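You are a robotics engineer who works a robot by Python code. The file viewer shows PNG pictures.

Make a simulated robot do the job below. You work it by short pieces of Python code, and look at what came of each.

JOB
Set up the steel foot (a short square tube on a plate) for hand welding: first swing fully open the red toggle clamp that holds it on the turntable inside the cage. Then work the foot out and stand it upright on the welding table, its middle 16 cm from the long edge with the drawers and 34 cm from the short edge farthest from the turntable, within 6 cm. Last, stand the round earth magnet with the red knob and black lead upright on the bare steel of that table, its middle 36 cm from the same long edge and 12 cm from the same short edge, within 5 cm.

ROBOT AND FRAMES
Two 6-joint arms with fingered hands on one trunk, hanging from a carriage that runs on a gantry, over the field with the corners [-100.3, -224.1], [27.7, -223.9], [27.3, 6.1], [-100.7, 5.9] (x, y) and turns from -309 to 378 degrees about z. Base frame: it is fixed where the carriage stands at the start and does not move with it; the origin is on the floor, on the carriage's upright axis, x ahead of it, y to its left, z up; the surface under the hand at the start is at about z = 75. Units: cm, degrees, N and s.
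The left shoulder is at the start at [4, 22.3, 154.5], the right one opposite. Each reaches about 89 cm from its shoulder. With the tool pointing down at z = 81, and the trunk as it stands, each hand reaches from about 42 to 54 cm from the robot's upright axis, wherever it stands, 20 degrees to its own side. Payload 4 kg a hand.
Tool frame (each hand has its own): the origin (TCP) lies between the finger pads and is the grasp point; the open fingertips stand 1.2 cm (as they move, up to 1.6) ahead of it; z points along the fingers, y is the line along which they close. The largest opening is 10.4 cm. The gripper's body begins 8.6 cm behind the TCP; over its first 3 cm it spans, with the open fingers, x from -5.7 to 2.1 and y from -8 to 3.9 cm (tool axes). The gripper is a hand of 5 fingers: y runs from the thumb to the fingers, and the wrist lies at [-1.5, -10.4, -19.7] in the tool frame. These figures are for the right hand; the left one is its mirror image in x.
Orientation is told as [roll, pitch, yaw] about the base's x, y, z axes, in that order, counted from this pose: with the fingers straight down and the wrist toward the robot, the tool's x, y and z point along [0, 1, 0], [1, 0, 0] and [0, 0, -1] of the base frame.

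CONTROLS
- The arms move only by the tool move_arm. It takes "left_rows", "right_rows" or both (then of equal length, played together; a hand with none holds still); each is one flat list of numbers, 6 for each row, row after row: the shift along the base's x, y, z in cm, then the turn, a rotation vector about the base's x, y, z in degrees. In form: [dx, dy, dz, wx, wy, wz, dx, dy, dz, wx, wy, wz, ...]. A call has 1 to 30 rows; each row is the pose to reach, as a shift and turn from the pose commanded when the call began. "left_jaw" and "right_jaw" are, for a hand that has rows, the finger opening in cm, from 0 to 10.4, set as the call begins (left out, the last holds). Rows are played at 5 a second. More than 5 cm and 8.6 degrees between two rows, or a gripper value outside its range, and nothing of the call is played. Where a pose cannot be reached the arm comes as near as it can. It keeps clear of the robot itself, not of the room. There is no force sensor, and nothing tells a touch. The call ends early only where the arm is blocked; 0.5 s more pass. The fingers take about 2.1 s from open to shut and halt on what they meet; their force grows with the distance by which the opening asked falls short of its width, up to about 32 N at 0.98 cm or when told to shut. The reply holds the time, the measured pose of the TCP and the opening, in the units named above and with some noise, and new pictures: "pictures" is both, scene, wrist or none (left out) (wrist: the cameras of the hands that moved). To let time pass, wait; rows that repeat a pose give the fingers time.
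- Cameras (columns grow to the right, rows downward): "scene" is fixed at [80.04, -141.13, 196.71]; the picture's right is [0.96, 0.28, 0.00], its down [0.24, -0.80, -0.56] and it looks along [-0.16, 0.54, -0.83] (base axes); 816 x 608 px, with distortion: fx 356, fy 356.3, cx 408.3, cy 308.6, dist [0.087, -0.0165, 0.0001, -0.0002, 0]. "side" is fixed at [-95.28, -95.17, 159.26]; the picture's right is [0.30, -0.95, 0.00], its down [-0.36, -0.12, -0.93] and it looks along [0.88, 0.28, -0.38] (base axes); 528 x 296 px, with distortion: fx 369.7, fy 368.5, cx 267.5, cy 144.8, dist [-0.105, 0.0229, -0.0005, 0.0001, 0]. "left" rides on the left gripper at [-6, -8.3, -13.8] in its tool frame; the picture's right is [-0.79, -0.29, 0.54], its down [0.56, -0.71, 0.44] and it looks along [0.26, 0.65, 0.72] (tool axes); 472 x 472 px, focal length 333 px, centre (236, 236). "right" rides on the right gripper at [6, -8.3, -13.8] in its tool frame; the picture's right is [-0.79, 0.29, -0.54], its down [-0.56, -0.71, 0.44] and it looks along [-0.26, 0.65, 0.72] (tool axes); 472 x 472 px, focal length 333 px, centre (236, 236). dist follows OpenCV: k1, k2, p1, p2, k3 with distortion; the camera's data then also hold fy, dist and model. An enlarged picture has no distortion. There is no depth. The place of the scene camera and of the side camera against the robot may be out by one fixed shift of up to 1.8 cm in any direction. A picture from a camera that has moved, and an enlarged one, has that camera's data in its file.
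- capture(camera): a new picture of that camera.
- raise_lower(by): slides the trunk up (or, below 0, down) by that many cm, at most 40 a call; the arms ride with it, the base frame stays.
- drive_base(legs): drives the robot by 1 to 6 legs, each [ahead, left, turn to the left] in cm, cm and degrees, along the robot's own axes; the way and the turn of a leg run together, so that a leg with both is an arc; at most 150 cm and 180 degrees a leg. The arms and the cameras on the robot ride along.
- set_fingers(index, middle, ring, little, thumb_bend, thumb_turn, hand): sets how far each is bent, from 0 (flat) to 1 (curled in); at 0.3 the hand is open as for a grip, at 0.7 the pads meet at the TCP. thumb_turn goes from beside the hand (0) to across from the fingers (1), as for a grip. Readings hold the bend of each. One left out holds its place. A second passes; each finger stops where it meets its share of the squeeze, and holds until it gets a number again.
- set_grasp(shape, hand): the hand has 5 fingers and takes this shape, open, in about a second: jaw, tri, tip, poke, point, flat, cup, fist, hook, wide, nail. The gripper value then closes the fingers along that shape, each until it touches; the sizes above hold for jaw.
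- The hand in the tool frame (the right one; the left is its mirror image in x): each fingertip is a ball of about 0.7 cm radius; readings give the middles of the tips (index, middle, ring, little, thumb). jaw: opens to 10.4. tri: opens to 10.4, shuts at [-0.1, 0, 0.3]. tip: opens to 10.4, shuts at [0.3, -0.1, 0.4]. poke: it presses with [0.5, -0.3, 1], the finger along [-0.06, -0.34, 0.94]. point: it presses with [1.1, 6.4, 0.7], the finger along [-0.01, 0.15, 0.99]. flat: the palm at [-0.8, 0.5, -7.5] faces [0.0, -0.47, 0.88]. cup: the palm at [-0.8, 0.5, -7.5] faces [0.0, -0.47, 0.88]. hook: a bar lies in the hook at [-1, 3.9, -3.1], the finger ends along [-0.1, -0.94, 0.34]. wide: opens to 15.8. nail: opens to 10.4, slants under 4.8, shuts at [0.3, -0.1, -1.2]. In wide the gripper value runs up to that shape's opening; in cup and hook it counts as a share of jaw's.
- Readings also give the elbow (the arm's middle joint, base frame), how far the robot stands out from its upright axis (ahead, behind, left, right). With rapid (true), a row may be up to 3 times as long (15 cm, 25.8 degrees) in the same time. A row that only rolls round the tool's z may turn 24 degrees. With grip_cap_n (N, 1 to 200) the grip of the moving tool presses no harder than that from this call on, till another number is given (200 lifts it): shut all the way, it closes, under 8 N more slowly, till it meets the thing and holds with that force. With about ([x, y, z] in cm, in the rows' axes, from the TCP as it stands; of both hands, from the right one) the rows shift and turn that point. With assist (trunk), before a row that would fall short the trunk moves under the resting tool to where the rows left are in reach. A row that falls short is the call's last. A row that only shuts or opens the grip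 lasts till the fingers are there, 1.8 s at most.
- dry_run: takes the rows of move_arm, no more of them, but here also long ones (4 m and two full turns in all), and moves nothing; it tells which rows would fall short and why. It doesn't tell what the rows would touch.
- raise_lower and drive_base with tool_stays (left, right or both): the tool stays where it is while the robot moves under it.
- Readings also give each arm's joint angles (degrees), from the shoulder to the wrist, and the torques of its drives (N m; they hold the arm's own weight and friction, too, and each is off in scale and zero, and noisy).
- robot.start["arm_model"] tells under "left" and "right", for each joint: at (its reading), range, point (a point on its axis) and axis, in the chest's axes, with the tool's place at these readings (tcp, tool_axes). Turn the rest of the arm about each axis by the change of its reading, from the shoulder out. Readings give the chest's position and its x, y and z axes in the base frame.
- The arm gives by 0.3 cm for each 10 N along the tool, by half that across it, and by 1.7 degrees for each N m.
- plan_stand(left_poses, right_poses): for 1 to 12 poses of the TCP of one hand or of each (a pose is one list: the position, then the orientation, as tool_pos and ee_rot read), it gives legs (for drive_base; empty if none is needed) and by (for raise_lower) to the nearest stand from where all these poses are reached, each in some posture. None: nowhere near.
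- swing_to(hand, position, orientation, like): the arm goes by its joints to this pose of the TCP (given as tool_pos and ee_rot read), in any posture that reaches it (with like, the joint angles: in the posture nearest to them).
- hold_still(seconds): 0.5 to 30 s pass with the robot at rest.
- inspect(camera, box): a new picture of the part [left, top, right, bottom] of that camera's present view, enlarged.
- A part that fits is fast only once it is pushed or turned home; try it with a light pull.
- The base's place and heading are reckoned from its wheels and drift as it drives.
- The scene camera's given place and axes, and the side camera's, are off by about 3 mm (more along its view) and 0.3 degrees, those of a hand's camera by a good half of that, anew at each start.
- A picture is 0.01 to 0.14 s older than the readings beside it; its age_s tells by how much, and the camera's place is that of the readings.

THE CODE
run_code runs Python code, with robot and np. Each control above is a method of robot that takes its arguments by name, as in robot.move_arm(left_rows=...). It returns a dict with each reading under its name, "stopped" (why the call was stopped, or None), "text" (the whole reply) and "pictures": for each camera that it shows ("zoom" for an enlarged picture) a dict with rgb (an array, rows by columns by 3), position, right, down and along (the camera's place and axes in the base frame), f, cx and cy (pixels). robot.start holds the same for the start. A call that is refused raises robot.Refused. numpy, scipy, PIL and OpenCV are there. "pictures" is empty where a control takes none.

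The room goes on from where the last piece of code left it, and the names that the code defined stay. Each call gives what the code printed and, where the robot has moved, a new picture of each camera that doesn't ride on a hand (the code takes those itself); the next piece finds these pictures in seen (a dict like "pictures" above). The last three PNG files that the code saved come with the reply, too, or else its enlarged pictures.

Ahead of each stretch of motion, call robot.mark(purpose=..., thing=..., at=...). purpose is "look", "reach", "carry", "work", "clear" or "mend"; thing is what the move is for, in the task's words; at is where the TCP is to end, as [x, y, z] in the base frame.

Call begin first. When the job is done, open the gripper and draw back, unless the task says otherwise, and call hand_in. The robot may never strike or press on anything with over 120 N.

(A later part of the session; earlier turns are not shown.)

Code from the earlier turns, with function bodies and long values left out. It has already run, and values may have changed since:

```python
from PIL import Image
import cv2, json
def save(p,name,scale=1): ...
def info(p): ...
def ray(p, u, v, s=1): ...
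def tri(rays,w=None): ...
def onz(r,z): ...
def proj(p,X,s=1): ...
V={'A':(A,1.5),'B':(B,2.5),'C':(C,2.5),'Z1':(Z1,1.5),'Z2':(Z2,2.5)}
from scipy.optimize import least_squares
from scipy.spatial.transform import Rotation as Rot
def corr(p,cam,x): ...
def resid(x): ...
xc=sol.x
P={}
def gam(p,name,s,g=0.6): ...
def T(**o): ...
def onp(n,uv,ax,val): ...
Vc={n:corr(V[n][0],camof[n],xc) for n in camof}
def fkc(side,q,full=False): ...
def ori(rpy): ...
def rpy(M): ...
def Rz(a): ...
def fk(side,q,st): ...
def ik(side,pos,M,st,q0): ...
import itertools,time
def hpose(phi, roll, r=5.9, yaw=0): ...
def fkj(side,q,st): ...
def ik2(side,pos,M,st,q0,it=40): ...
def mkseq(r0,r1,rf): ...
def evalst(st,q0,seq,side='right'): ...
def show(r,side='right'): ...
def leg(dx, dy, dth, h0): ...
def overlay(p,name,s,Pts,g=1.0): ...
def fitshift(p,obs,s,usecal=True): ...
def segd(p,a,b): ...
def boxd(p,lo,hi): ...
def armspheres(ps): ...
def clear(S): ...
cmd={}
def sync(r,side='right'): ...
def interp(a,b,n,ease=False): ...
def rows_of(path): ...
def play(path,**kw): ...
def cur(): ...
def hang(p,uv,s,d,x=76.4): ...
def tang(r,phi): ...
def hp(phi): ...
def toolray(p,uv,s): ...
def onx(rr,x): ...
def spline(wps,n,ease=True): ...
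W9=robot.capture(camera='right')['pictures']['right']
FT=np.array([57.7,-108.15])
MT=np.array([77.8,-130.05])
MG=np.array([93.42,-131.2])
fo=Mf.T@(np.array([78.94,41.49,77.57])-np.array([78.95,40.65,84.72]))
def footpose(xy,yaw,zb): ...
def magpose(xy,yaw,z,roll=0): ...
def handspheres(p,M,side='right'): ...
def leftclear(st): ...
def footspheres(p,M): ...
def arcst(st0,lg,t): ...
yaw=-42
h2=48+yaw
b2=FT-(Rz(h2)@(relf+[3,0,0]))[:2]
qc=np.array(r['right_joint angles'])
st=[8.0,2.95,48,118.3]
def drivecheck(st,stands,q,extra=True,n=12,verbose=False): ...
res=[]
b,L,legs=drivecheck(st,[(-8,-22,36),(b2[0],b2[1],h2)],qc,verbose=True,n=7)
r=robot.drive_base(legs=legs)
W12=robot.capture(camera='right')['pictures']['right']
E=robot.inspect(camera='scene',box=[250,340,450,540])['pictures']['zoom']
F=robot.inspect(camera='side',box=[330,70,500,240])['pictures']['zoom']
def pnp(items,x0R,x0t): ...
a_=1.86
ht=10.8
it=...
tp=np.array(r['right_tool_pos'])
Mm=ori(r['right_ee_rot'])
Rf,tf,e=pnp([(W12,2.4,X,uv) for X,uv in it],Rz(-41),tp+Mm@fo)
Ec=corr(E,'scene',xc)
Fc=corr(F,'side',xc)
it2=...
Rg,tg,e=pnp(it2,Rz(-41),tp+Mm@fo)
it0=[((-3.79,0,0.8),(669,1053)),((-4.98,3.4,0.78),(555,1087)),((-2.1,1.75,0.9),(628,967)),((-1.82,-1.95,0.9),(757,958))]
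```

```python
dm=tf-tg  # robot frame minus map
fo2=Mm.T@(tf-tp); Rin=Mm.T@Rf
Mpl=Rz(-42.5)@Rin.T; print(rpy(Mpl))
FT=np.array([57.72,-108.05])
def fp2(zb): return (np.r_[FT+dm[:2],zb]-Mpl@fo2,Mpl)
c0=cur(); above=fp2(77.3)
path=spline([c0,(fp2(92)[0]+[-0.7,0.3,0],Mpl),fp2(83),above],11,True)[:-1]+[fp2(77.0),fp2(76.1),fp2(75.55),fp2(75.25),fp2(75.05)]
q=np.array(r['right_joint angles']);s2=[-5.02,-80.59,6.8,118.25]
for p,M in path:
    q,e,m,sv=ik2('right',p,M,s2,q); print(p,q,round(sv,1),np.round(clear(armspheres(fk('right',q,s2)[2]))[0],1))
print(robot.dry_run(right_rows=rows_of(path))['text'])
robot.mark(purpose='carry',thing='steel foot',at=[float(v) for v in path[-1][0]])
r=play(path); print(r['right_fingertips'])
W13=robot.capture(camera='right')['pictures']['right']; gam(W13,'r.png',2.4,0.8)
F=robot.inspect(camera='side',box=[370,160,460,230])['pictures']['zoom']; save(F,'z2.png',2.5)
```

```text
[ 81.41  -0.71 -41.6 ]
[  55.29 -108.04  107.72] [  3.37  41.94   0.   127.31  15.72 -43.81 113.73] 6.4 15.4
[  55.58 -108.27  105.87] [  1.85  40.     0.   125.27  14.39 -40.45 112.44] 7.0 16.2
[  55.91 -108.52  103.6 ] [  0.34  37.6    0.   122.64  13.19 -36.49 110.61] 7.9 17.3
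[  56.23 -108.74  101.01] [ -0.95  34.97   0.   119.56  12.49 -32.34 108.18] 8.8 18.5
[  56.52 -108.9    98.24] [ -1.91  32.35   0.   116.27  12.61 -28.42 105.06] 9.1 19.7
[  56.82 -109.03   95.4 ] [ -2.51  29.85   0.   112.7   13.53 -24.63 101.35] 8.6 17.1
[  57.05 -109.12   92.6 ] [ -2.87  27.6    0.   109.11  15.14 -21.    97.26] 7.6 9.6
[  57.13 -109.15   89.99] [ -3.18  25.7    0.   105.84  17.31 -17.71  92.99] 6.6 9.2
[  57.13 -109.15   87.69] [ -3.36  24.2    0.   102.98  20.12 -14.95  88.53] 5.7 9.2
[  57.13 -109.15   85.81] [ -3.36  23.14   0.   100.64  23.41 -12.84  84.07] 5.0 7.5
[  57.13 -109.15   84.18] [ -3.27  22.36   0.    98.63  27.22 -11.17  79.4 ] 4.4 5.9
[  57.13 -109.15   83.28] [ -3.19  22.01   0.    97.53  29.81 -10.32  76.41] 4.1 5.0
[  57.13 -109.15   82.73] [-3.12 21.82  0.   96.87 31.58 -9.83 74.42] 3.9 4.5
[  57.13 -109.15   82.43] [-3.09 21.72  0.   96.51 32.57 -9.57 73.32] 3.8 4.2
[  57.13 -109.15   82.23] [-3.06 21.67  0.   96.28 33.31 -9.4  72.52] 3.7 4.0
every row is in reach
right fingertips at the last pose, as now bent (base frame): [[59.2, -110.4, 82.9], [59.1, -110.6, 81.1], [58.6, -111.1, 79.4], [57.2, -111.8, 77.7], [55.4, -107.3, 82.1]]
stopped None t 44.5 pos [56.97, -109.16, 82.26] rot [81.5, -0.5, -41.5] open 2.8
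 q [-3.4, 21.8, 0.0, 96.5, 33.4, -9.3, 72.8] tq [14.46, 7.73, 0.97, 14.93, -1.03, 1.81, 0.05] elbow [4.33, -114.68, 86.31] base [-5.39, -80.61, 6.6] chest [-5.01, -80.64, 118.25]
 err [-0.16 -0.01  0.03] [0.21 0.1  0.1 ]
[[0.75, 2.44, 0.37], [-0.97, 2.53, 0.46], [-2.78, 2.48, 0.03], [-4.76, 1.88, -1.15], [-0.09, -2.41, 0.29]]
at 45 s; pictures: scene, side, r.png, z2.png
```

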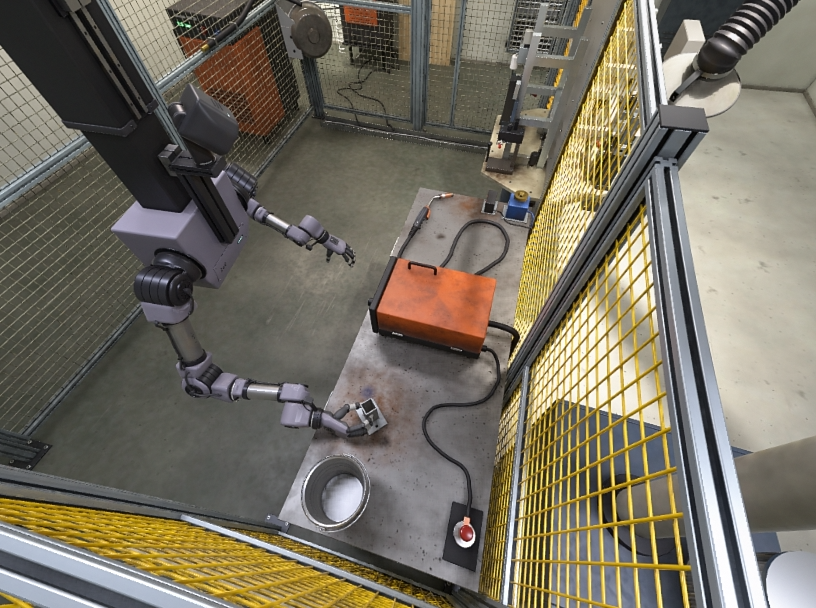

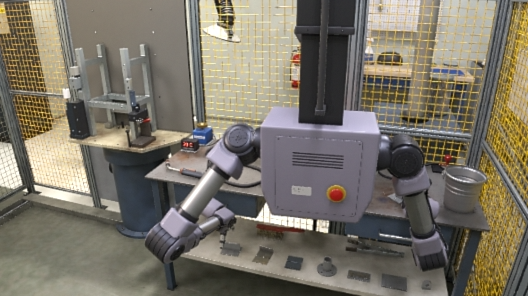

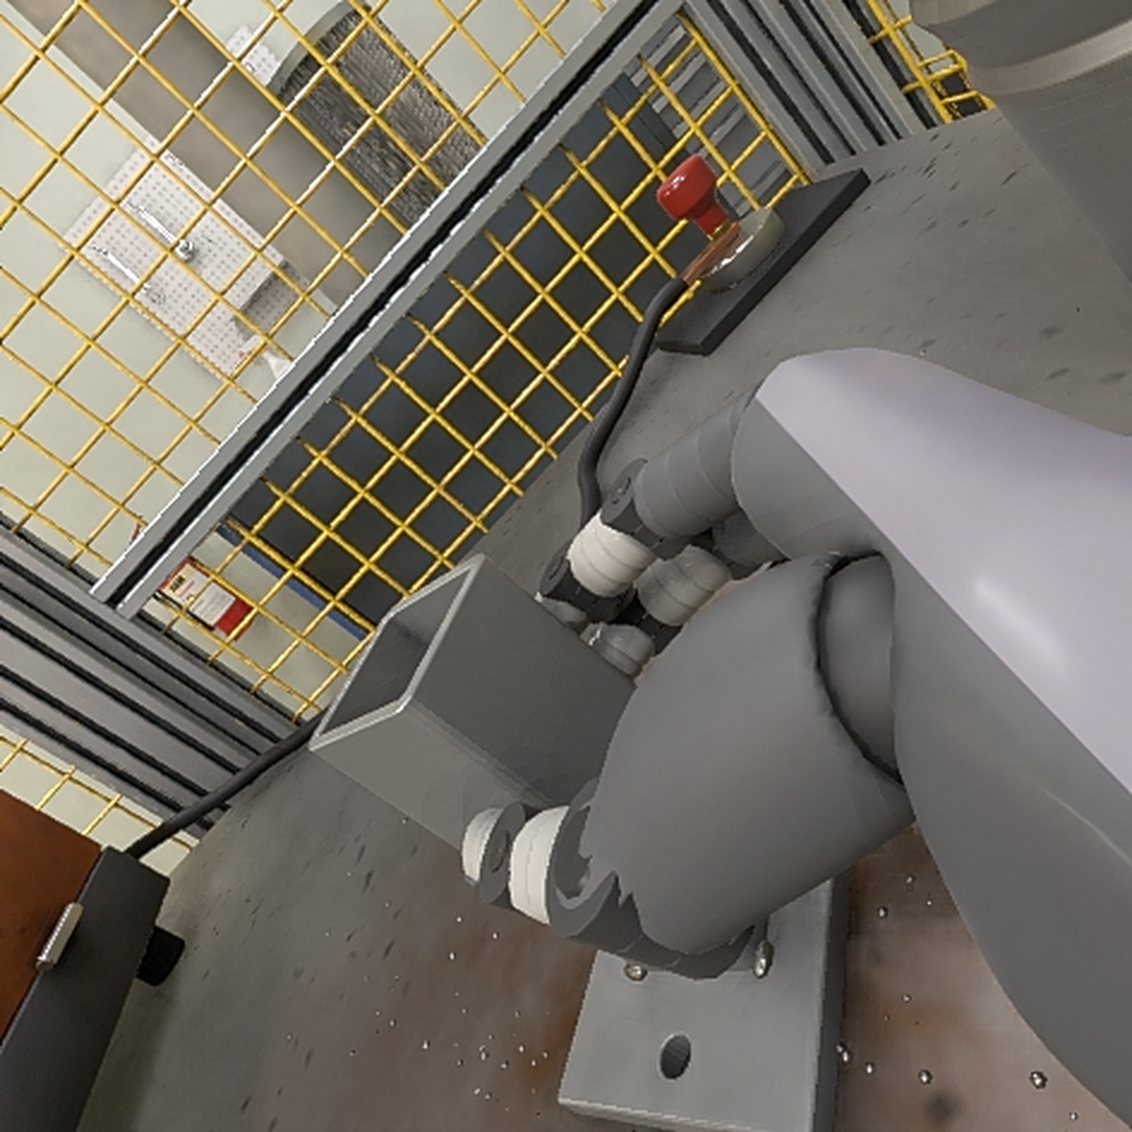

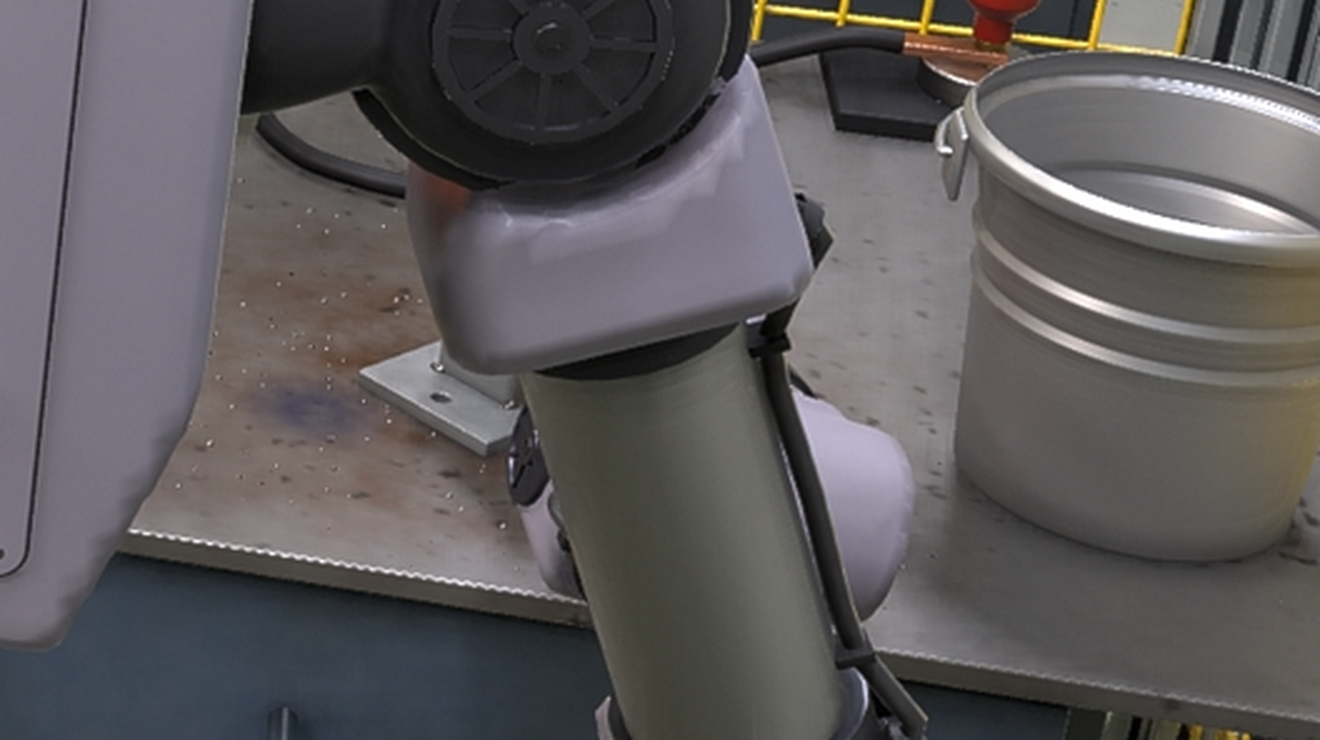

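```python
E=robot.inspect(camera='scene',box=[335,380,405,450])['pictures']['zoom']; save(E,'z1.png',1.5)
V['E']=(E,1.5);Vc['E']=corr(E,'scene',xc);V['F']=(F,2.5);Vc['F']=corr(F,'side',xc)
print('plate bottom corners on z=75.35',onp('F',(487,456),2,75.35),onp('F',(359,388),2,75.35))
o,dv=ray(W13,678,176,2.4); print('knob',tri([(o-dm,dv),ray(Vc['M1'],629,443,1.5)]))
rel_back=(cmd['p']-4.5*Rz(-42)@np.array([0,1,0])+[0,0,1.5],cmd['M'])
qb_,e,m,sv=ik2('right',*rel_back,s2,np.array(r['right_joint angles'])); print(qb_,sv,clear(handspheres(*rel_back)))
res=[];t0=time.time()
for x,y,h,z in itertools.product([14,20,26],[-102,-96,-90,-84],[0,10,20,30],[130,136,142]):
    st=[x,y,h,z]; lc=leftclear(st)
    if lc[0]<4: continue
    p,M,ps=fk('right',qb_,st)
    c0_=clear(armspheres(ps)+handspheres(p,M))
    if c0_[0]<4: continue
    for yaw,roll in itertools.product((-20,-40,-60),(0,15)):
        pre=magpose(MG,yaw,90,roll)
        s=interp((p,M),pre,7)+[magpose(MG,yaw,82.2,roll),magpose(MT,yaw,86,roll),magpose(MT,yaw,81.3,roll),magpose(MT,yaw,97,roll)]
        e=evalst(st,qb_,s)
        if not e: continue
        c=min(clear(armspheres(fk('right',q,st)[2])) for q in e[2])
        sc_=min(e[0],15)/15+min(e[1],5)/5+min(c[0],c0_[0],8)/6+min(lc[0],7)/10
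        res.append((round(sc_,2),st,yaw,roll,round(e[0]),round(e[1],1),np.round(c[0],1),c[1],np.round(c0_[0],1),np.round(lc[0],1),lc[1]))
print(time.time()-t0)
for x in sorted(res,key=lambda a:-a[0])[:15]: print(x)
```

```text
plate bottom corners on z=75.35 [  51.58 -107.49   75.35] [  55.76 -102.3    75.35]
knob (array([  93.43, -131.21,   83.05]), [array([0.01, 0.04, 0.  ]), array([-0.01, -0.04, -0.  ])])
[-9.69 28.61  0.   99.62 24.16 -5.22 88.27] 2.878530503441965 (2.9813552867392135, 'table')
10.08908486366272
(3.89, [26, -84, 10, 136], -40, 0, 32, 5.2, 9.1, 'backfence', 10.2, 5.5, 'welder')
(3.88, [26, -84, 10, 136], -60, 15, 32, 5.0, 8.3, 'endfence', 10.2, 5.5, 'welder')
(3.63, [14, -96, 20, 130], -60, 15, 19, 3.8, 7.0, 'endfence', 8.2, 8.2, 'table')
(3.34, [20, -96, 20, 136], -40, 0, 24, 5.5, 5.4, 'endfence', 8.2, 4.4, 'welder')
(3.2, [20, -96, 20, 136], -60, 15, 26, 5.1, 4.6, 'endfence', 8.2, 4.4, 'welder')
(3.15, [26, -84, 10, 136], -60, 0, 14, 1.9, 7.5, 'backfence', 10.2, 5.5, 'welder')
(3.06, [26, -84, 10, 136], -20, 0, 33, 4.0, 4.2, 'endfence', 10.2, 5.5, 'welder')
(3.0, [20, -90, 20, 136], -40, 0, 25, 3.6, 3.5, 'endfence', 11.3, 7.3, 'welder')
(3.0, [26, -90, 20, 142], -60, 0, 22, 3.3, 7.5, 'backfence', 5.3, 4.6, 'welder')
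(2.99, [20, -90, 20, 136], -60, 15, 32, 4.6, 2.2, 'endfence', 11.3, 7.3, 'welder')
(2.84, [26, -90, 20, 142], -40, 0, 32, 4.8, 2.6, 'endfence', 5.3, 4.6, 'welder')
(2.73, [14, -96, 20, 130], -40, 15, 33, 5.0, 0.2, 'endfence', 8.2, 8.2, 'table')
(2.71, [26, -90, 20, 136], -60, 0, 19, 3.9, 2.9, 'endfence', 5.3, 4.6, 'welder')
(2.7, [20, -96, 20, 136], -60, 0, 12, 1.6, 6.7, 'endfence', 8.2, 4.4, 'welder')
(2.68, [14, -96, 20, 130], -20, 0, 22, 2.7, 2.7, 'endfence', 8.2, 8.2, 'table')
at 45 s; pictures: z1.png
```

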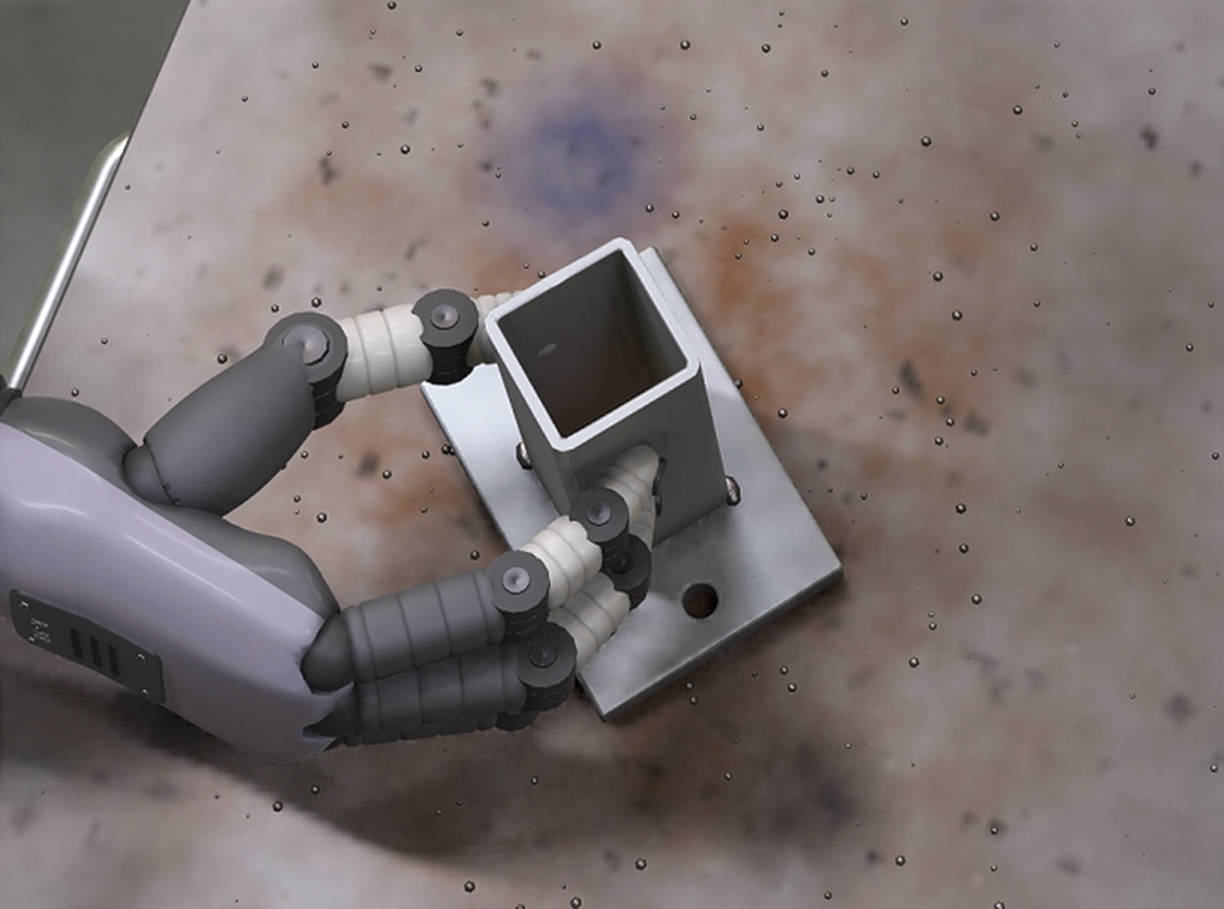

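```python
print('plate top corner',T(E=(652,248),F=(359,375)),'bead',T(E=(649,208),F=(366,381)))
K=robot.inspect(camera='right',box=[260,50,370,160])['pictures']['zoom']
im=np.array(Image.fromarray((255*(K['rgb']/255.)**0.8).astype(np.uint8)).resize((1180,1180),Image.LANCZOS))
def ring(im,p,s,c,rad,col=(0,255,0)):
    th=np.linspace(0,2*np.pi,40); uv=proj(p,np.c_[c[0]+rad*np.cos(th),c[1]+rad*np.sin(th),np.full(40,c[2])],s)
    cv2.polylines(im,[np.round(uv).astype(np.int32)],True,col,1)
for z,rad in((83.2,1.8),(81.7,1.8),(80.4,0.93),(77.7,3),(76.2,3)): ring(im,K,2.5,np.r_[MG,z]+dm,rad)
Image.fromarray(im).save('r.png')
rel_back=(cmd['p']-5*Rz(-42)@np.array([0,1,0])+[0,0,3.0],ori([70,0,-42]))
qb_,e,m,sv=ik2('right',*rel_back,s2,np.array(r['right_joint angles'])); print(qb_,sv,clear(handspheres(*rel_back)))
res=[]
for x,y,h,z in itertools.product([22,25],[-88,-85,-82],[8,12,16],[134,137,140]):
    st=[x,y,h,z]; lc=leftclear(st)
    p,M,ps=fk('right',qb_,st)
    c0_=clear(armspheres(ps)+handspheres(p,M))
    for yaw,roll in itertools.product((-30,-40,-50),(0,12)):
        pre=magpose(MG,yaw,90,roll)
        s=interp((p,M),pre,7)+[magpose(MG,yaw,82.2,roll),magpose(MT,yaw,86,roll),magpose(MT,yaw,81.3,roll),magpose(MT,yaw,97,roll)]
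        e=evalst(st,qb_,s)
        if not e: continue
        c=min(clear(armspheres(fk('right',q,st)[2])) for q in e[2])
        sc_=min(e[0],15)/15+min(e[1],5.5)/5+min(c[0],c0_[0],8)/6+min(lc[0],8)/8
        res.append((round(sc_,2),st,yaw,roll,round(e[0]),round(e[1],1),np.round(c[0],1),c[1],np.round(c0_[0],1),np.round(lc[0],1),lc[1]))
for x in sorted(res,key=lambda a:-a[0])[:10]: print(x)
```

```text
plate top corner (array([  56.2 , -102.22,   75.75]), array([0.03, 0.03])) bead (array([  55.72, -101.93,   76.  ]), array([0.65, 0.65]))
[-10.55  32.98   0.   106.6   14.18 -20.34  96.59] 6.883070940202547 (2.6057974399786756, 'bucket')
(4.04, [25, -85, 12, 134], -50, 0, 25, 5.8, 8.4, 'backfence', 10.3, 4.9, 'torch')
(3.97, [22, -88, 16, 134], -50, 0, 23, 4.7, 8.2, 'endfence', 11.3, 5.6, 'welder')
(3.95, [25, -82, 8, 134], -50, 12, 33, 5.2, 9.0, 'endfence', 12.7, 4.6, 'welder')
(3.93, [25, -85, 8, 134], -30, 0, 33, 5.7, 9.4, 'endfence', 12.7, 4.0, 'welder')
(3.93, [25, -85, 8, 134], -50, 12, 32, 6.7, 9.1, 'endfence', 12.7, 4.0, 'welder')
(3.87, [25, -85, 16, 137], -50, 0, 31, 4.6, 6.2, 'endfence', 8.3, 7.4, 'welder')
(3.85, [25, -85, 8, 134], -40, 0, 29, 5.1, 9.1, 'backfence', 12.7, 4.0, 'welder')
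(3.85, [25, -85, 12, 137], -40, 0, 28, 4.2, 8.8, 'endfence', 10.3, 5.4, 'welder')
(3.82, [25, -88, 16, 137], -50, 0, 27, 6.1, 6.8, 'endfence', 8.3, 4.7, 'welder')
(3.8, [25, -82, 12, 134], -50, 0, 28, 4.3, 8.4, 'backfence', 10.3, 4.8, 'torch')
at 45 s; pictures: r.png
```

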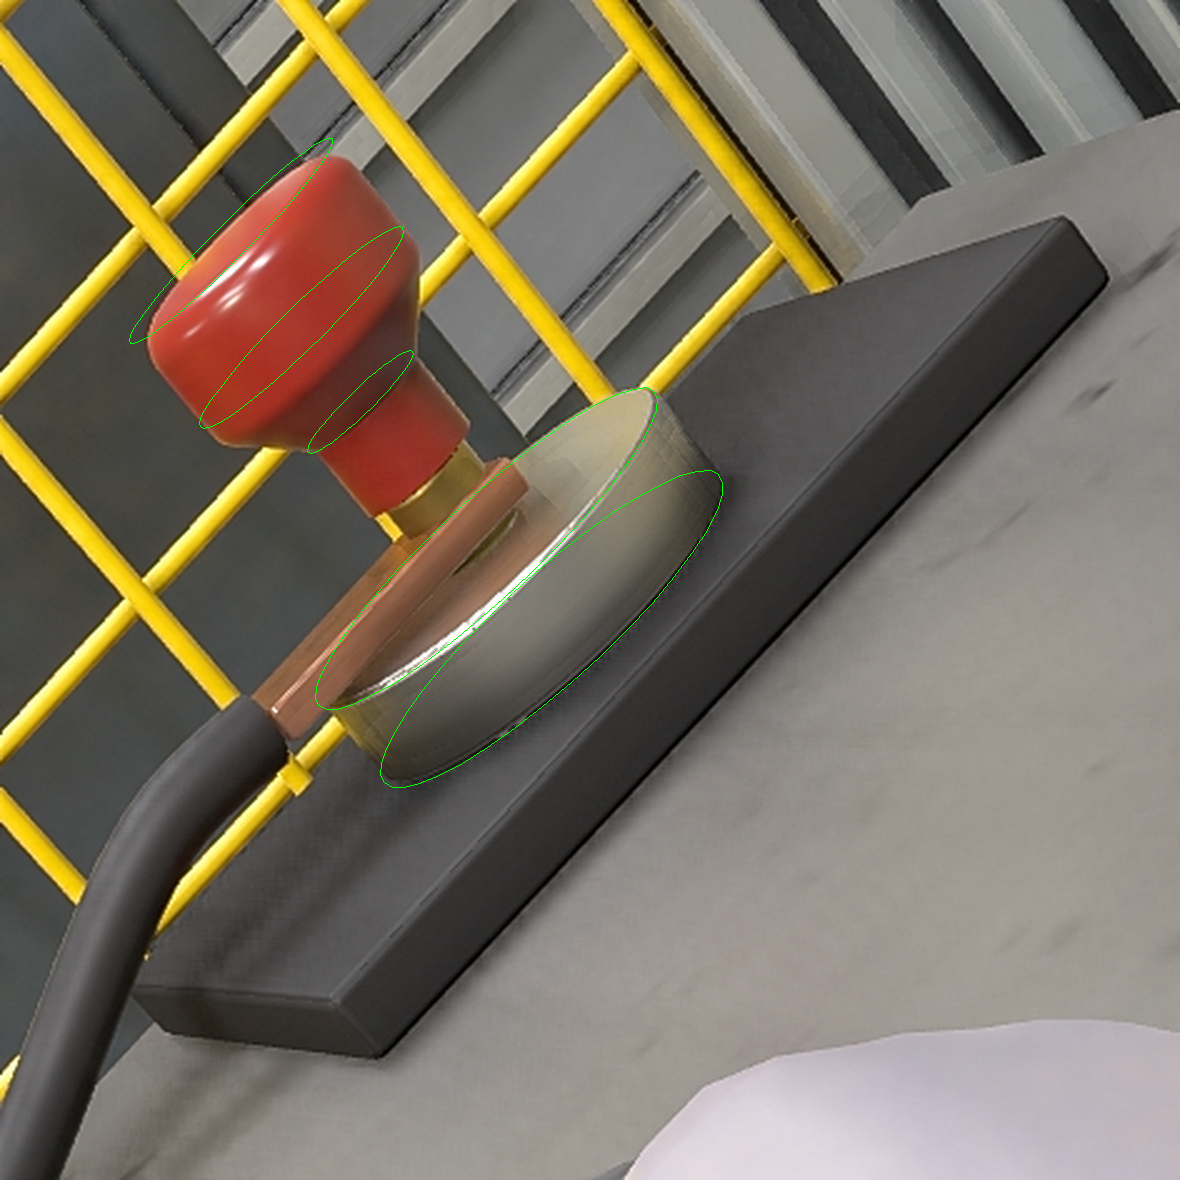

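```python
c0=cur(); bk=-(Rz(-42-12)@np.array([0,1,0]))
rel_back=(c0[0]+4.5*bk+[0,0,4.0],ori([72,0,-42]))
path=[c0,c0]+spline([c0,(c0[0]+2.2*bk+[0,0,1.2],ori([78,0,-42])),rel_back],5)
q=np.array(r['right_joint angles'])
for p,M in path:
    q,e,m,sv=ik2('right',p,M,s2,q); print(p,q,round(sv,1),clear(handspheres(p,M)))
qb_=q.copy()
S3=[25,-85,13,135.5]
print(drivecheck([-5.0,-80.6,6.8,S3[3]],[S3[:3]],qb_,extra=False,verbose=True,n=6))
p,M,ps=fk('right',qb_,S3); pre=magpose(MG,-45,90)
e=evalst(S3,qb_,interp((p,M),pre,7)+[magpose(MG,-45,82.2),magpose(MT,-45,86),magpose(MT,-45,81.3),magpose(MT,-45,97)]); print(e, [clear(armspheres(fk('right',q,S3)[2])) for q in e[2]])
robot.mark(purpose='clear',thing='steel foot',at=[float(v) for v in rel_back[0]+[0,0,17.2]])
r=play(path,right_jaw=7.2); print(r['right_fingertips'])
if not r['stopped']:
    r=robot.raise_lower(by=17.2); show(r); sync(r)
E=robot.inspect(camera='scene',box=[335,380,405,450])['pictures']['zoom']; save(E,'z1.png',1.5)
```

```text
[  57.13 -109.15   82.23] [-3.06 21.67  0.   96.28 33.34 -9.4  72.5 ] 3.7 (1.4813552867392132, 'table')
[  57.13 -109.15   82.23] [-3.06 21.67  0.   96.28 33.34 -9.4  72.5 ] 3.7 (1.4813552867392132, 'table')
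[  56.43 -109.66   82.6 ] [ -4.47  22.63   0.    97.74  28.08 -10.26  78.24] 4.1 (1.9000951099371945, 'table')
[  55.48 -110.35   83.31] [ -6.48  24.49   0.   100.16  21.62 -12.08  85.63] 4.8 (2.715157889304874, 'table')
[  54.58 -111.     84.31] [ -8.45  27.08   0.   103.18  16.76 -14.82  91.77] 5.6 (3.8672487076158832, 'table')
[  53.87 -111.52   85.41] [-10.04  29.82   0.   106.16  13.54 -17.8   96.3 ] 6.4 (4.006157773999569, 'bucket')
[  53.49 -111.8    86.23] [-10.94  31.78   0.   108.19  12.   -20.02  98.74] 6.9 (3.7794210534079147, 'bucket')
[ -5.  -80.6   6.8 135.5] [  53.51 -111.81  103.48] [   1.2  -120.56  106.2 ] (18.985791349099678, 'table')
[  1.  -81.7   8.  135.5] [  60.13 -111.67  103.48] [   8.02 -121.56  106.2 ] (14.647897051067984, 'table')
[  6.9 -82.7   9.3 135.5] [  66.74 -111.4   103.48] [  14.86 -122.41  106.2 ] (10.921120623457735, 'table')
[ 12.9 -83.6  10.5 135.5] [  73.35 -110.98  103.48] [  21.72 -123.11  106.2 ] (8.551475862123832, 'table')
[ 19.  -84.4  11.8 135.5] [  79.95 -110.41  103.48] [  28.6  -123.66  106.2 ] (6.948043667289773, 'torch')
[ 25.  -85.   13.  135.5] [  86.53 -109.71  103.48] [  35.48 -124.06  106.2 ] (5.867468688062358, 'welder')
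((5.867468688062358, 'welder'), 30.335748364150486, [[28.810846370334964, -9.496986903119092, 6.2]])
(32.06380708775515, 5.546003858110784, array([[ -9.28,  36.24,   0.  , 107.08,  15.86, -29.09,  94.29],
       [ -5.98,  38.55,   0.  , 104.63,  19.21, -38.53,  87.87],
       [ -1.05,  38.56,   0.  , 100.43,  20.46, -47.97,  80.15],
       [  5.17,  36.7 ,   0.  ,  94.13,  18.65, -56.44,  71.8 ],
       [ 12.22,  33.76,   0.  ,  85.4 ,  13.68, -62.61,  63.47],
       [ 19.9 ,  30.52,   0.  ,  73.73,   6.05, -65.38,  55.97],
       [ 28.63,  27.44,   0.  ,  57.97,  -3.8 , -63.93,  50.47],
       [ 33.36,  23.75,   0.  ,  36.39, -10.1 , -46.88,  54.22],
       [ -7.16,  34.9 ,   0.  ,  94.08,   0.73, -69.5 ,  67.77],
       [ -5.15,  30.12,   0.  ,  84.97,  -3.7 , -62.07,  66.84],
       [-10.62,  51.4 ,   0.  , 111.1 ,  14.54, -82.94,  75.74]])) [(14.021916317015183, 'endfence'), (13.325265029466905, 'endfence'), (13.845944259562572, 'endfence'), (15.377347314868913, 'endfence'), (14.300735232625055, 'backfence'), (11.60344183123392, 'backfence'), (8.783808953632654, 'backfence'), (8.785001481653762, 'backfence'), (14.87598282469665, 'endfence'), (15.227172127396496, 'endfence'), (7.747329190931509, 'endfence')]
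stopped None t 48.0 pos [53.23, -111.83, 86.18] rot [72.3, 0.1, -42.3] open 7.24
 q [-11.6, 31.7, 0.0, 108.2, 11.0, -19.3, 99.9] tq [9.34, 9.14, 0.81, 9.6, -0.96, 0.88, -0.18] elbow [0.82, -120.59, 88.93] base [-5.39, -80.61, 6.6] chest [-4.95, -80.48, 118.36]
 err [-0.26 -0.03 -0.05] [ 0.29 -0.13 -0.3 ]
[[0.89, 4.35, 0.46], [-0.93, 4.36, 0.39], [-3.03, 4.24, -0.06], [-5.23, 4.35, -1.31], [0.03, -4.4, 0.32]]
stopped None t 50.6 pos [53.17, -111.73, 103.3] rot [72.2, -0.2, -42.2] open 7.24
 q [-11.6, 31.7, 0.0, 108.3, 10.6, -19.4, 99.8] tq [8.43, 10.07, 1.01, 10.37, -1.1, 0.72, -0.09] elbow [0.9, -120.99, 106.0] base [-5.39, -80.61, 6.6] chest [-4.94, -80.58, 135.58]
at 51 s; pictures: scene, side, z1.png
```

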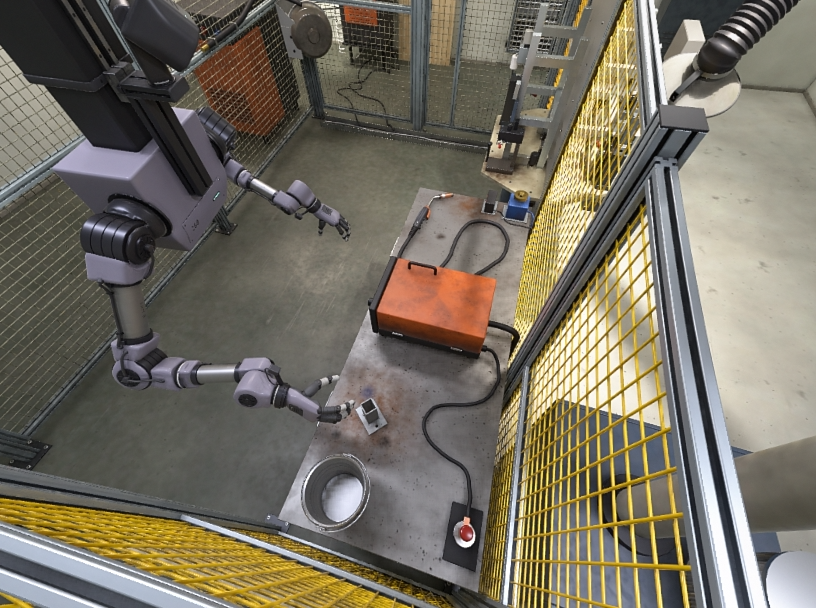

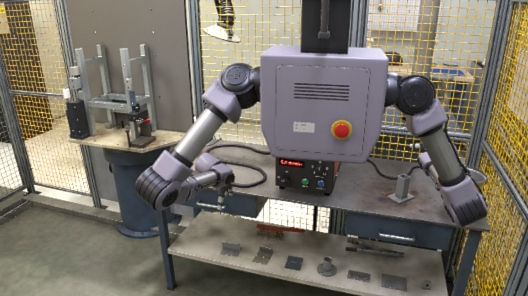

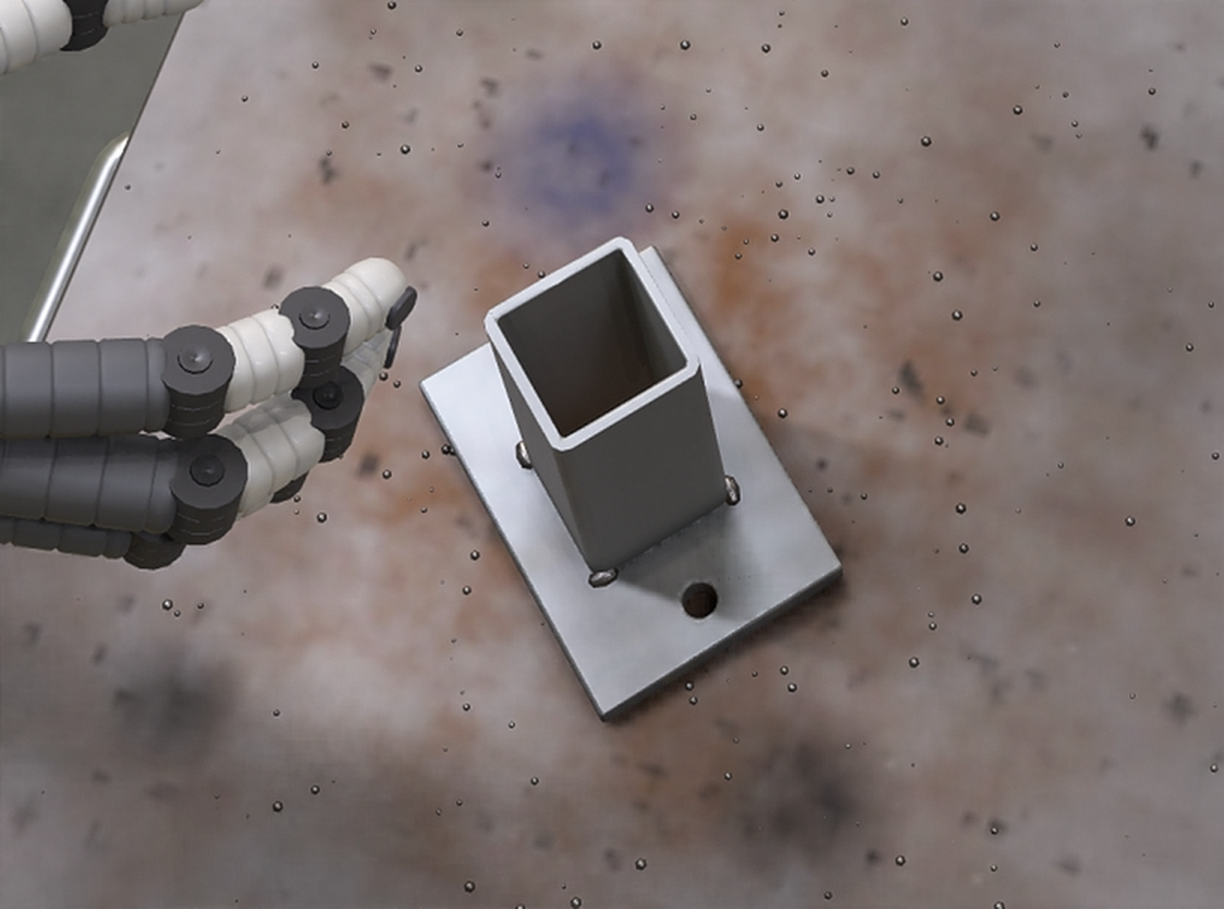

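```python
V['E']=(E,1.5);Vc['E']=corr(E,'scene',xc)
cs_=np.array([onp('E',uv,2,76.05) for uv in((420,383),(840,566),(652,247),(604,713))]); fc=cs_.mean(0); print(cs_,fc,'from long edge',fc[0]-41.72,'from short edge',fc[1]+142.05)
gp=magpose(MG+dm[:2],-45,81.9)
robot.mark(purpose='reach',thing='earth magnet',at=[float(v) for v in gp[0]])
r=robot.drive_base(legs=[leg(S3[0]+4.95,S3[1]+80.58,S3[2]-6.7,6.7)]); show(r); sync(r); print(r['left_tool_pos'])
if not r['stopped']:
    pre=(gp[0]+[-0.4,0.2,7.0],gp[1]); c0=cur()
    midp=(0.35*c0[0]+0.65*pre[0]+[-1.5,0,2.5],interp(c0,pre,10)[7][1])
    path=spline([c0,midp,pre],14)
    st=[*r['chest position'][:2],r['robot x, y, heading'][2],r['chest position'][2]]; q=np.array(r['right_joint angles']); pr=c0
    for p,M in path:
        q,e,m,sv=ik2('right',p,M,st,q); print(p,q,round(sv,1),np.round(np.degrees(Rot.from_matrix(M@pr[1].T).magnitude()),1),clear(armspheres(fk('right',q,st)[2])+handspheres(p,M))); pr=(p,M)
    print(robot.dry_run(right_rows=rows_of(path))['text'])
```

```text
[[  51.73 -107.35   76.05]
 [  63.59 -108.75   76.05]
 [  56.26 -102.25   76.05]
 [  59.11 -113.84   76.05]] [  57.67 -108.05   76.05] from long edge 15.950461777271343 from short edge 34.001990353179764
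stopped None t 53.0 pos [86.26, -109.4, 103.28] rot [71.9, -0.2, -35.6] open 7.24
 q [-11.5, 31.6, 0.0, 108.2, 10.8, -19.4, 99.6] tq [9.18, 9.28, 1.08, 9.93, -0.96, 0.79, -0.22] elbow [35.25, -123.76, 106.27] base [25.01, -84.96, 13.4] chest [25.02, -84.84, 135.43]
[42.76, -43.65, 84.88]
[  86.27 -109.9   103.25] [-12.    33.87   0.   109.89  10.4  -23.9  100.33] 7.7 3.8 (10.454749376248643, 'backfence')
[  86.32 -110.65  103.14] [-11.55  35.82   0.   111.56  11.43 -30.17  98.94] 8.9 5.0 (10.342341225560318, 'backfence')
[  86.42 -111.67  102.88] [-10.49  37.72   0.   112.86  12.97 -37.37  96.64] 9.7 6.0 (10.146255236961522, 'backfence')
[  86.59 -112.95  102.43] [ -8.65  39.13   0.   113.35  14.7  -45.02  93.32] 9.7 6.5 (9.849172203131715, 'backfence')
[  86.86 -114.49  101.78] [ -6.01  39.69   0.   112.73  16.1  -52.63  89.03] 9.5 6.9 (9.444207545258081, 'backfence')
[  87.2  -116.25  100.93] [ -2.75  39.31   0.   110.83  16.64 -59.7   83.97] 9.6 6.9 (8.936068179216036, 'backfence')
[  87.63 -118.18   99.9 ] [  0.86  38.19   0.   107.66  16.02 -65.72  78.47] 9.9 6.7 (8.340261931641194, 'backfence')
[  88.12 -120.21   98.74] [  4.54  36.67   0.   103.38  14.31 -70.29  72.93] 10.4 6.4 (7.681008237331582, 'backfence')
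[  88.65 -122.27   97.52] [  8.11  35.06   0.    98.25  11.77 -73.27  67.69] 11.0 5.9 (6.988520483438677, 'backfence')
[  89.21 -124.29   96.25] [ 11.52  33.54   0.    92.43   8.79 -74.66  63.01] 11.6 5.3 (6.269009579789383, 'backfence')
[  90.11 -126.37   94.44] [ 15.19  31.89   0.    84.63   5.54 -73.43  58.75] 11.9 4.5 (5.238668181266149, 'backfence')
[  91.17 -128.37   92.42] [ 19.13  30.38   0.    75.53   2.35 -70.3   55.3 ] 11.5 3.6 (4.080467824115502, 'backfence')
[  92.12 -130.09   90.6 ] [ 23.03  29.18   0.    66.46  -0.54 -66.47  52.87] 10.5 2.8 (3.0482282019509057, 'backfence')
[  92.82 -131.37   89.25] [ 26.41  28.35   0.    58.73  -2.89 -62.95  51.39] 9.3 2.0 (2.286214752154649, 'backfence')
every row is in reach
right fingertips at the last pose, as now bent (base frame): [[96.5, -133.7, 88.8], [95.2, -135.0, 88.8], [93.7, -136.4, 89.2], [92.2, -138.0, 90.5], [89.7, -128.1, 88.9]]
at 53 s; pictures: scene, side
```

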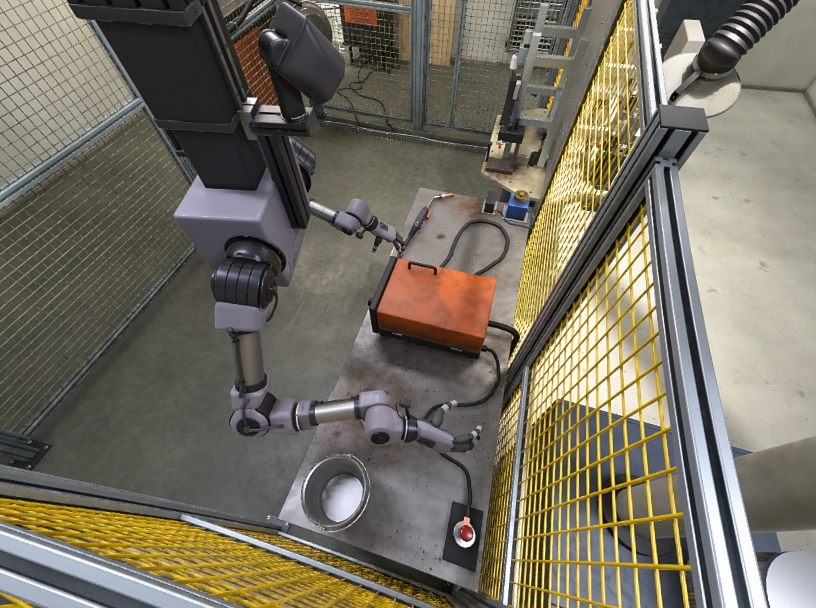

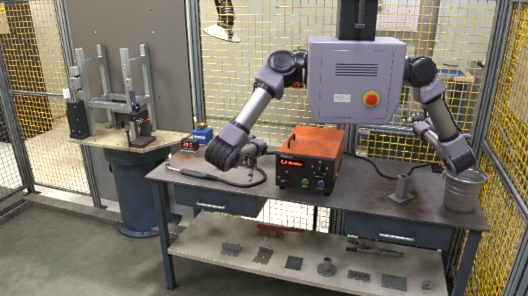

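```python
r=play(path,right_jaw=6.5); print(r['right_fingertips'])
K2=robot.capture(camera='right')['pictures']['right']
im=np.array(Image.fromarray((255*(K2['rgb']/255.)**0.8).astype(np.uint8)).resize((1180,1180),Image.LANCZOS))
for z,rad in((82.8,1.8),(81.3,1.8),(77.7,3),(76.2,3)): ring(im,K2,2.5,np.r_[MG,z]+dm,rad)
Image.fromarray(im).save('r.png')
E=robot.inspect(camera='scene',box=[410,460,520,580])['pictures']['zoom']; save(E,'z1.png',1.3)
```

```text
stopped None t 56.4 pos [93.06, -131.27, 89.28] rot [0.2, -0.2, -45.0] open 6.53
 q [27.0, 28.0, 0.0, 58.1, -3.3, -62.5, 51.4] tq [21.59, 10.73, 0.95, 9.4, -1.17, 0.32, -0.09] elbow [53.55, -117.41, 109.66] base [25.05, -84.96, 13.4] chest [25.03, -84.84, 135.43]
 err [0.24 0.1  0.03] [-0.   -0.28  0.  ]
[[0.96, 3.9, 0.48], [-0.98, 3.95, 0.38], [-2.95, 4.0, 0.03], [-5.25, 3.96, -1.21], [0.04, -4.03, 0.37]]
at 56 s; pictures: scene, side, r.png, z1.png
```

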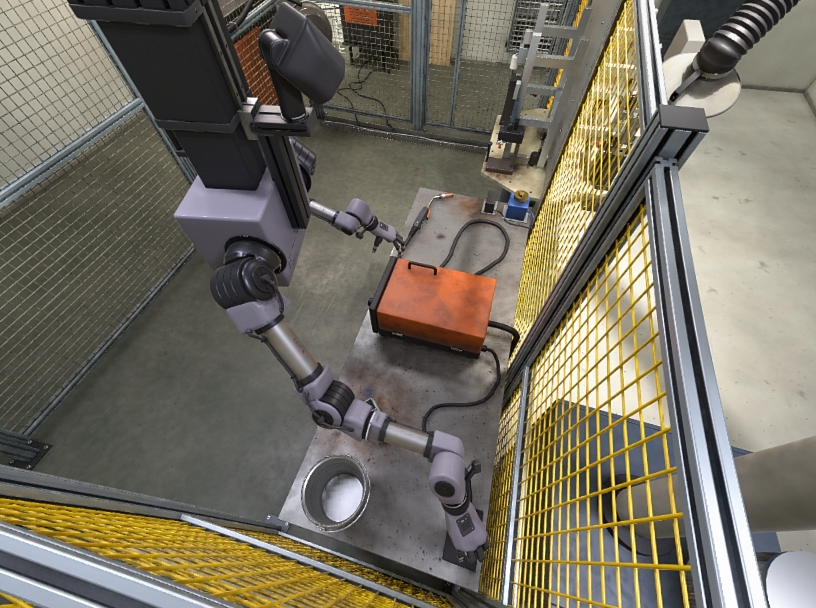

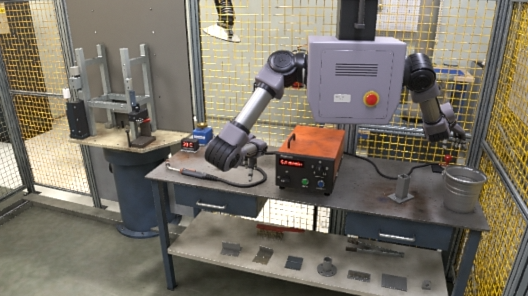

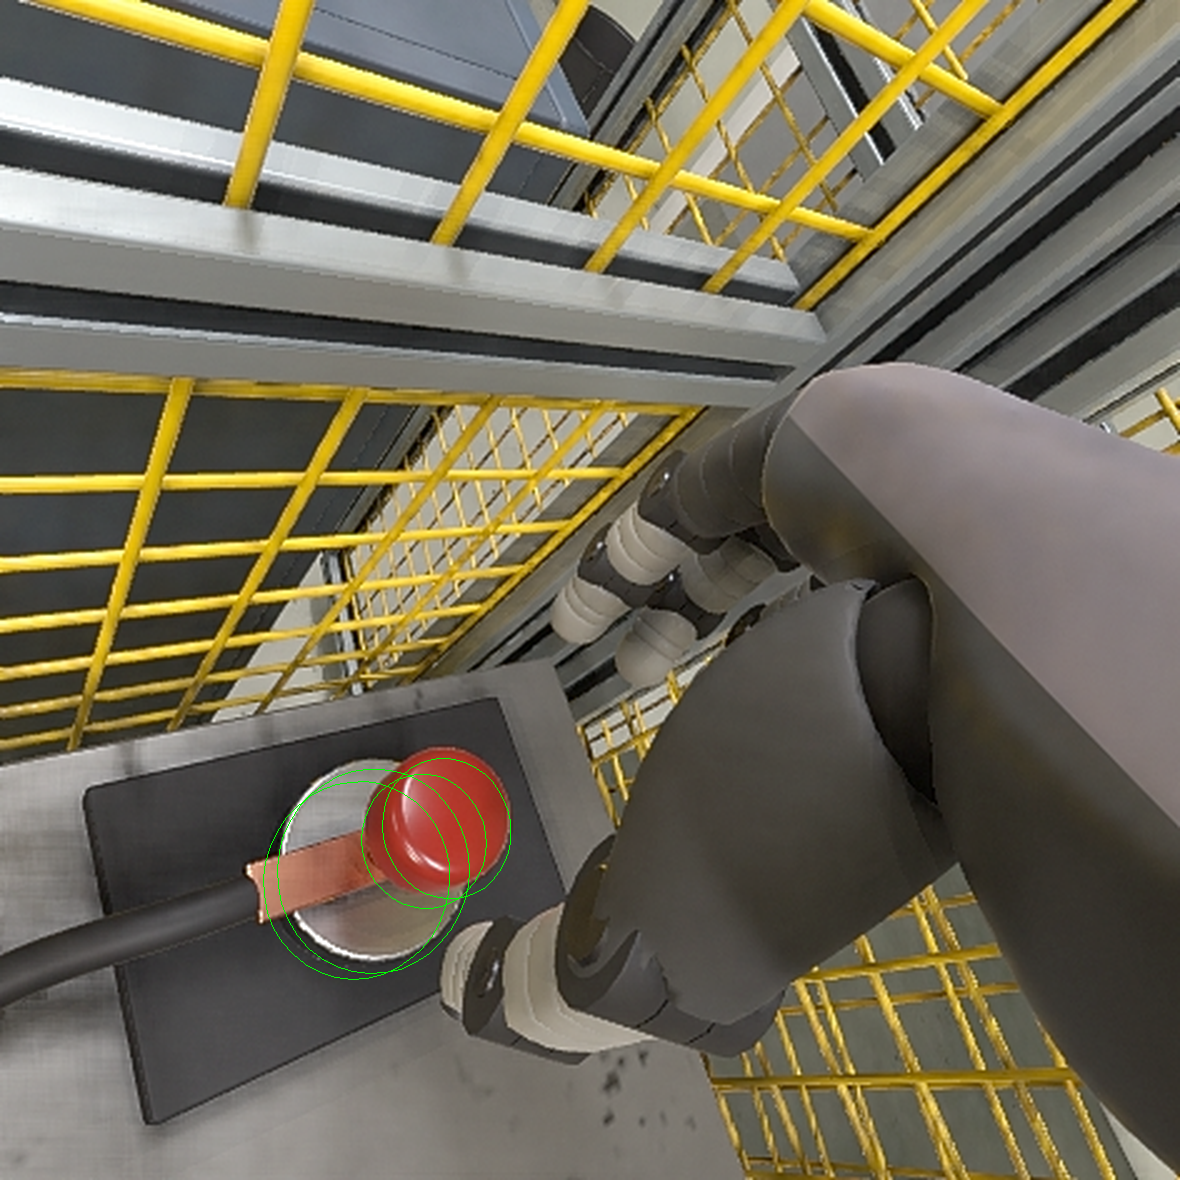

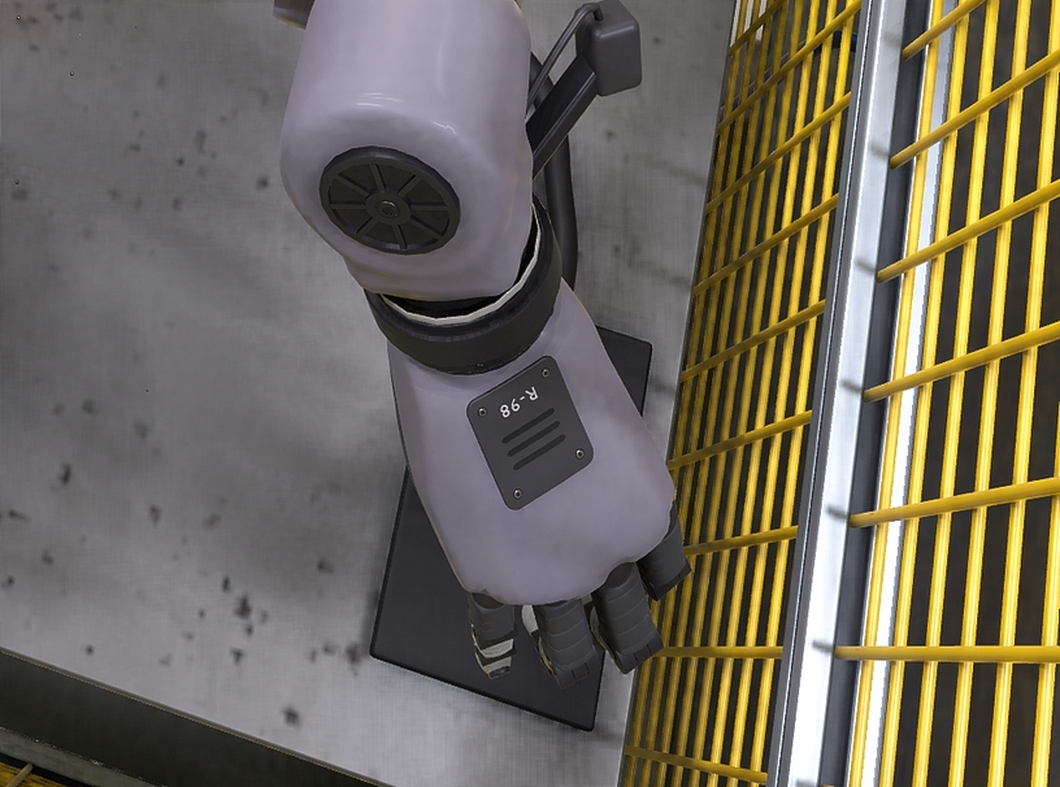

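```python
P['m1']=onp('M1',(485,120),2,76.2);P['m2']=onp('M1',(806,222),2,76.2);P['m3']=onp('M1',(712,824),2,76.2);P['disc']=np.r_[MG,77.7];P['lug1']=onp('M1',(608,275),2,78.9);P['lug2']=onp('M1',(664,291),2,78.9)
dm2,e=fitshift(K2,{'m1':(149,1123),'m2':(85,790),'m3':(498,697),'disc':(378,859),'lug1':(263,921),'lug2':(248,865)},2.5,False);print(dm2,e,dm)
off=cmd['p']-np.array(r['right_tool_pos'])
kn=MG+dm2[:2]; zk=81.95+dm2[2]
gp=magpose(kn+off[:2],-45,zk+off[2]); print(gp[0],gp[0]-cmd['p'])
im=np.array(Image.fromarray((255*(K2['rgb']/255.)**0.8).astype(np.uint8)).resize((1180,1180),Image.LANCZOS))
for z,rad in((82.8,1.8),(81.3,1.8),(77.7,3),(76.2,3)): ring(im,K2,2.5,np.r_[MG,z]+dm2,rad)
Image.fromarray(im[650:1050,200:600]).resize((800,800)).save('z1.png')
```

```text
[ 0.03 -0.57 -0.27] 1.9533666547932362 [-0.29 -0.46 -0.06]
[  93.3  -131.77   82.  ] [ 0.48 -0.4  -7.25]
at 56 s; pictures: z1.png
```

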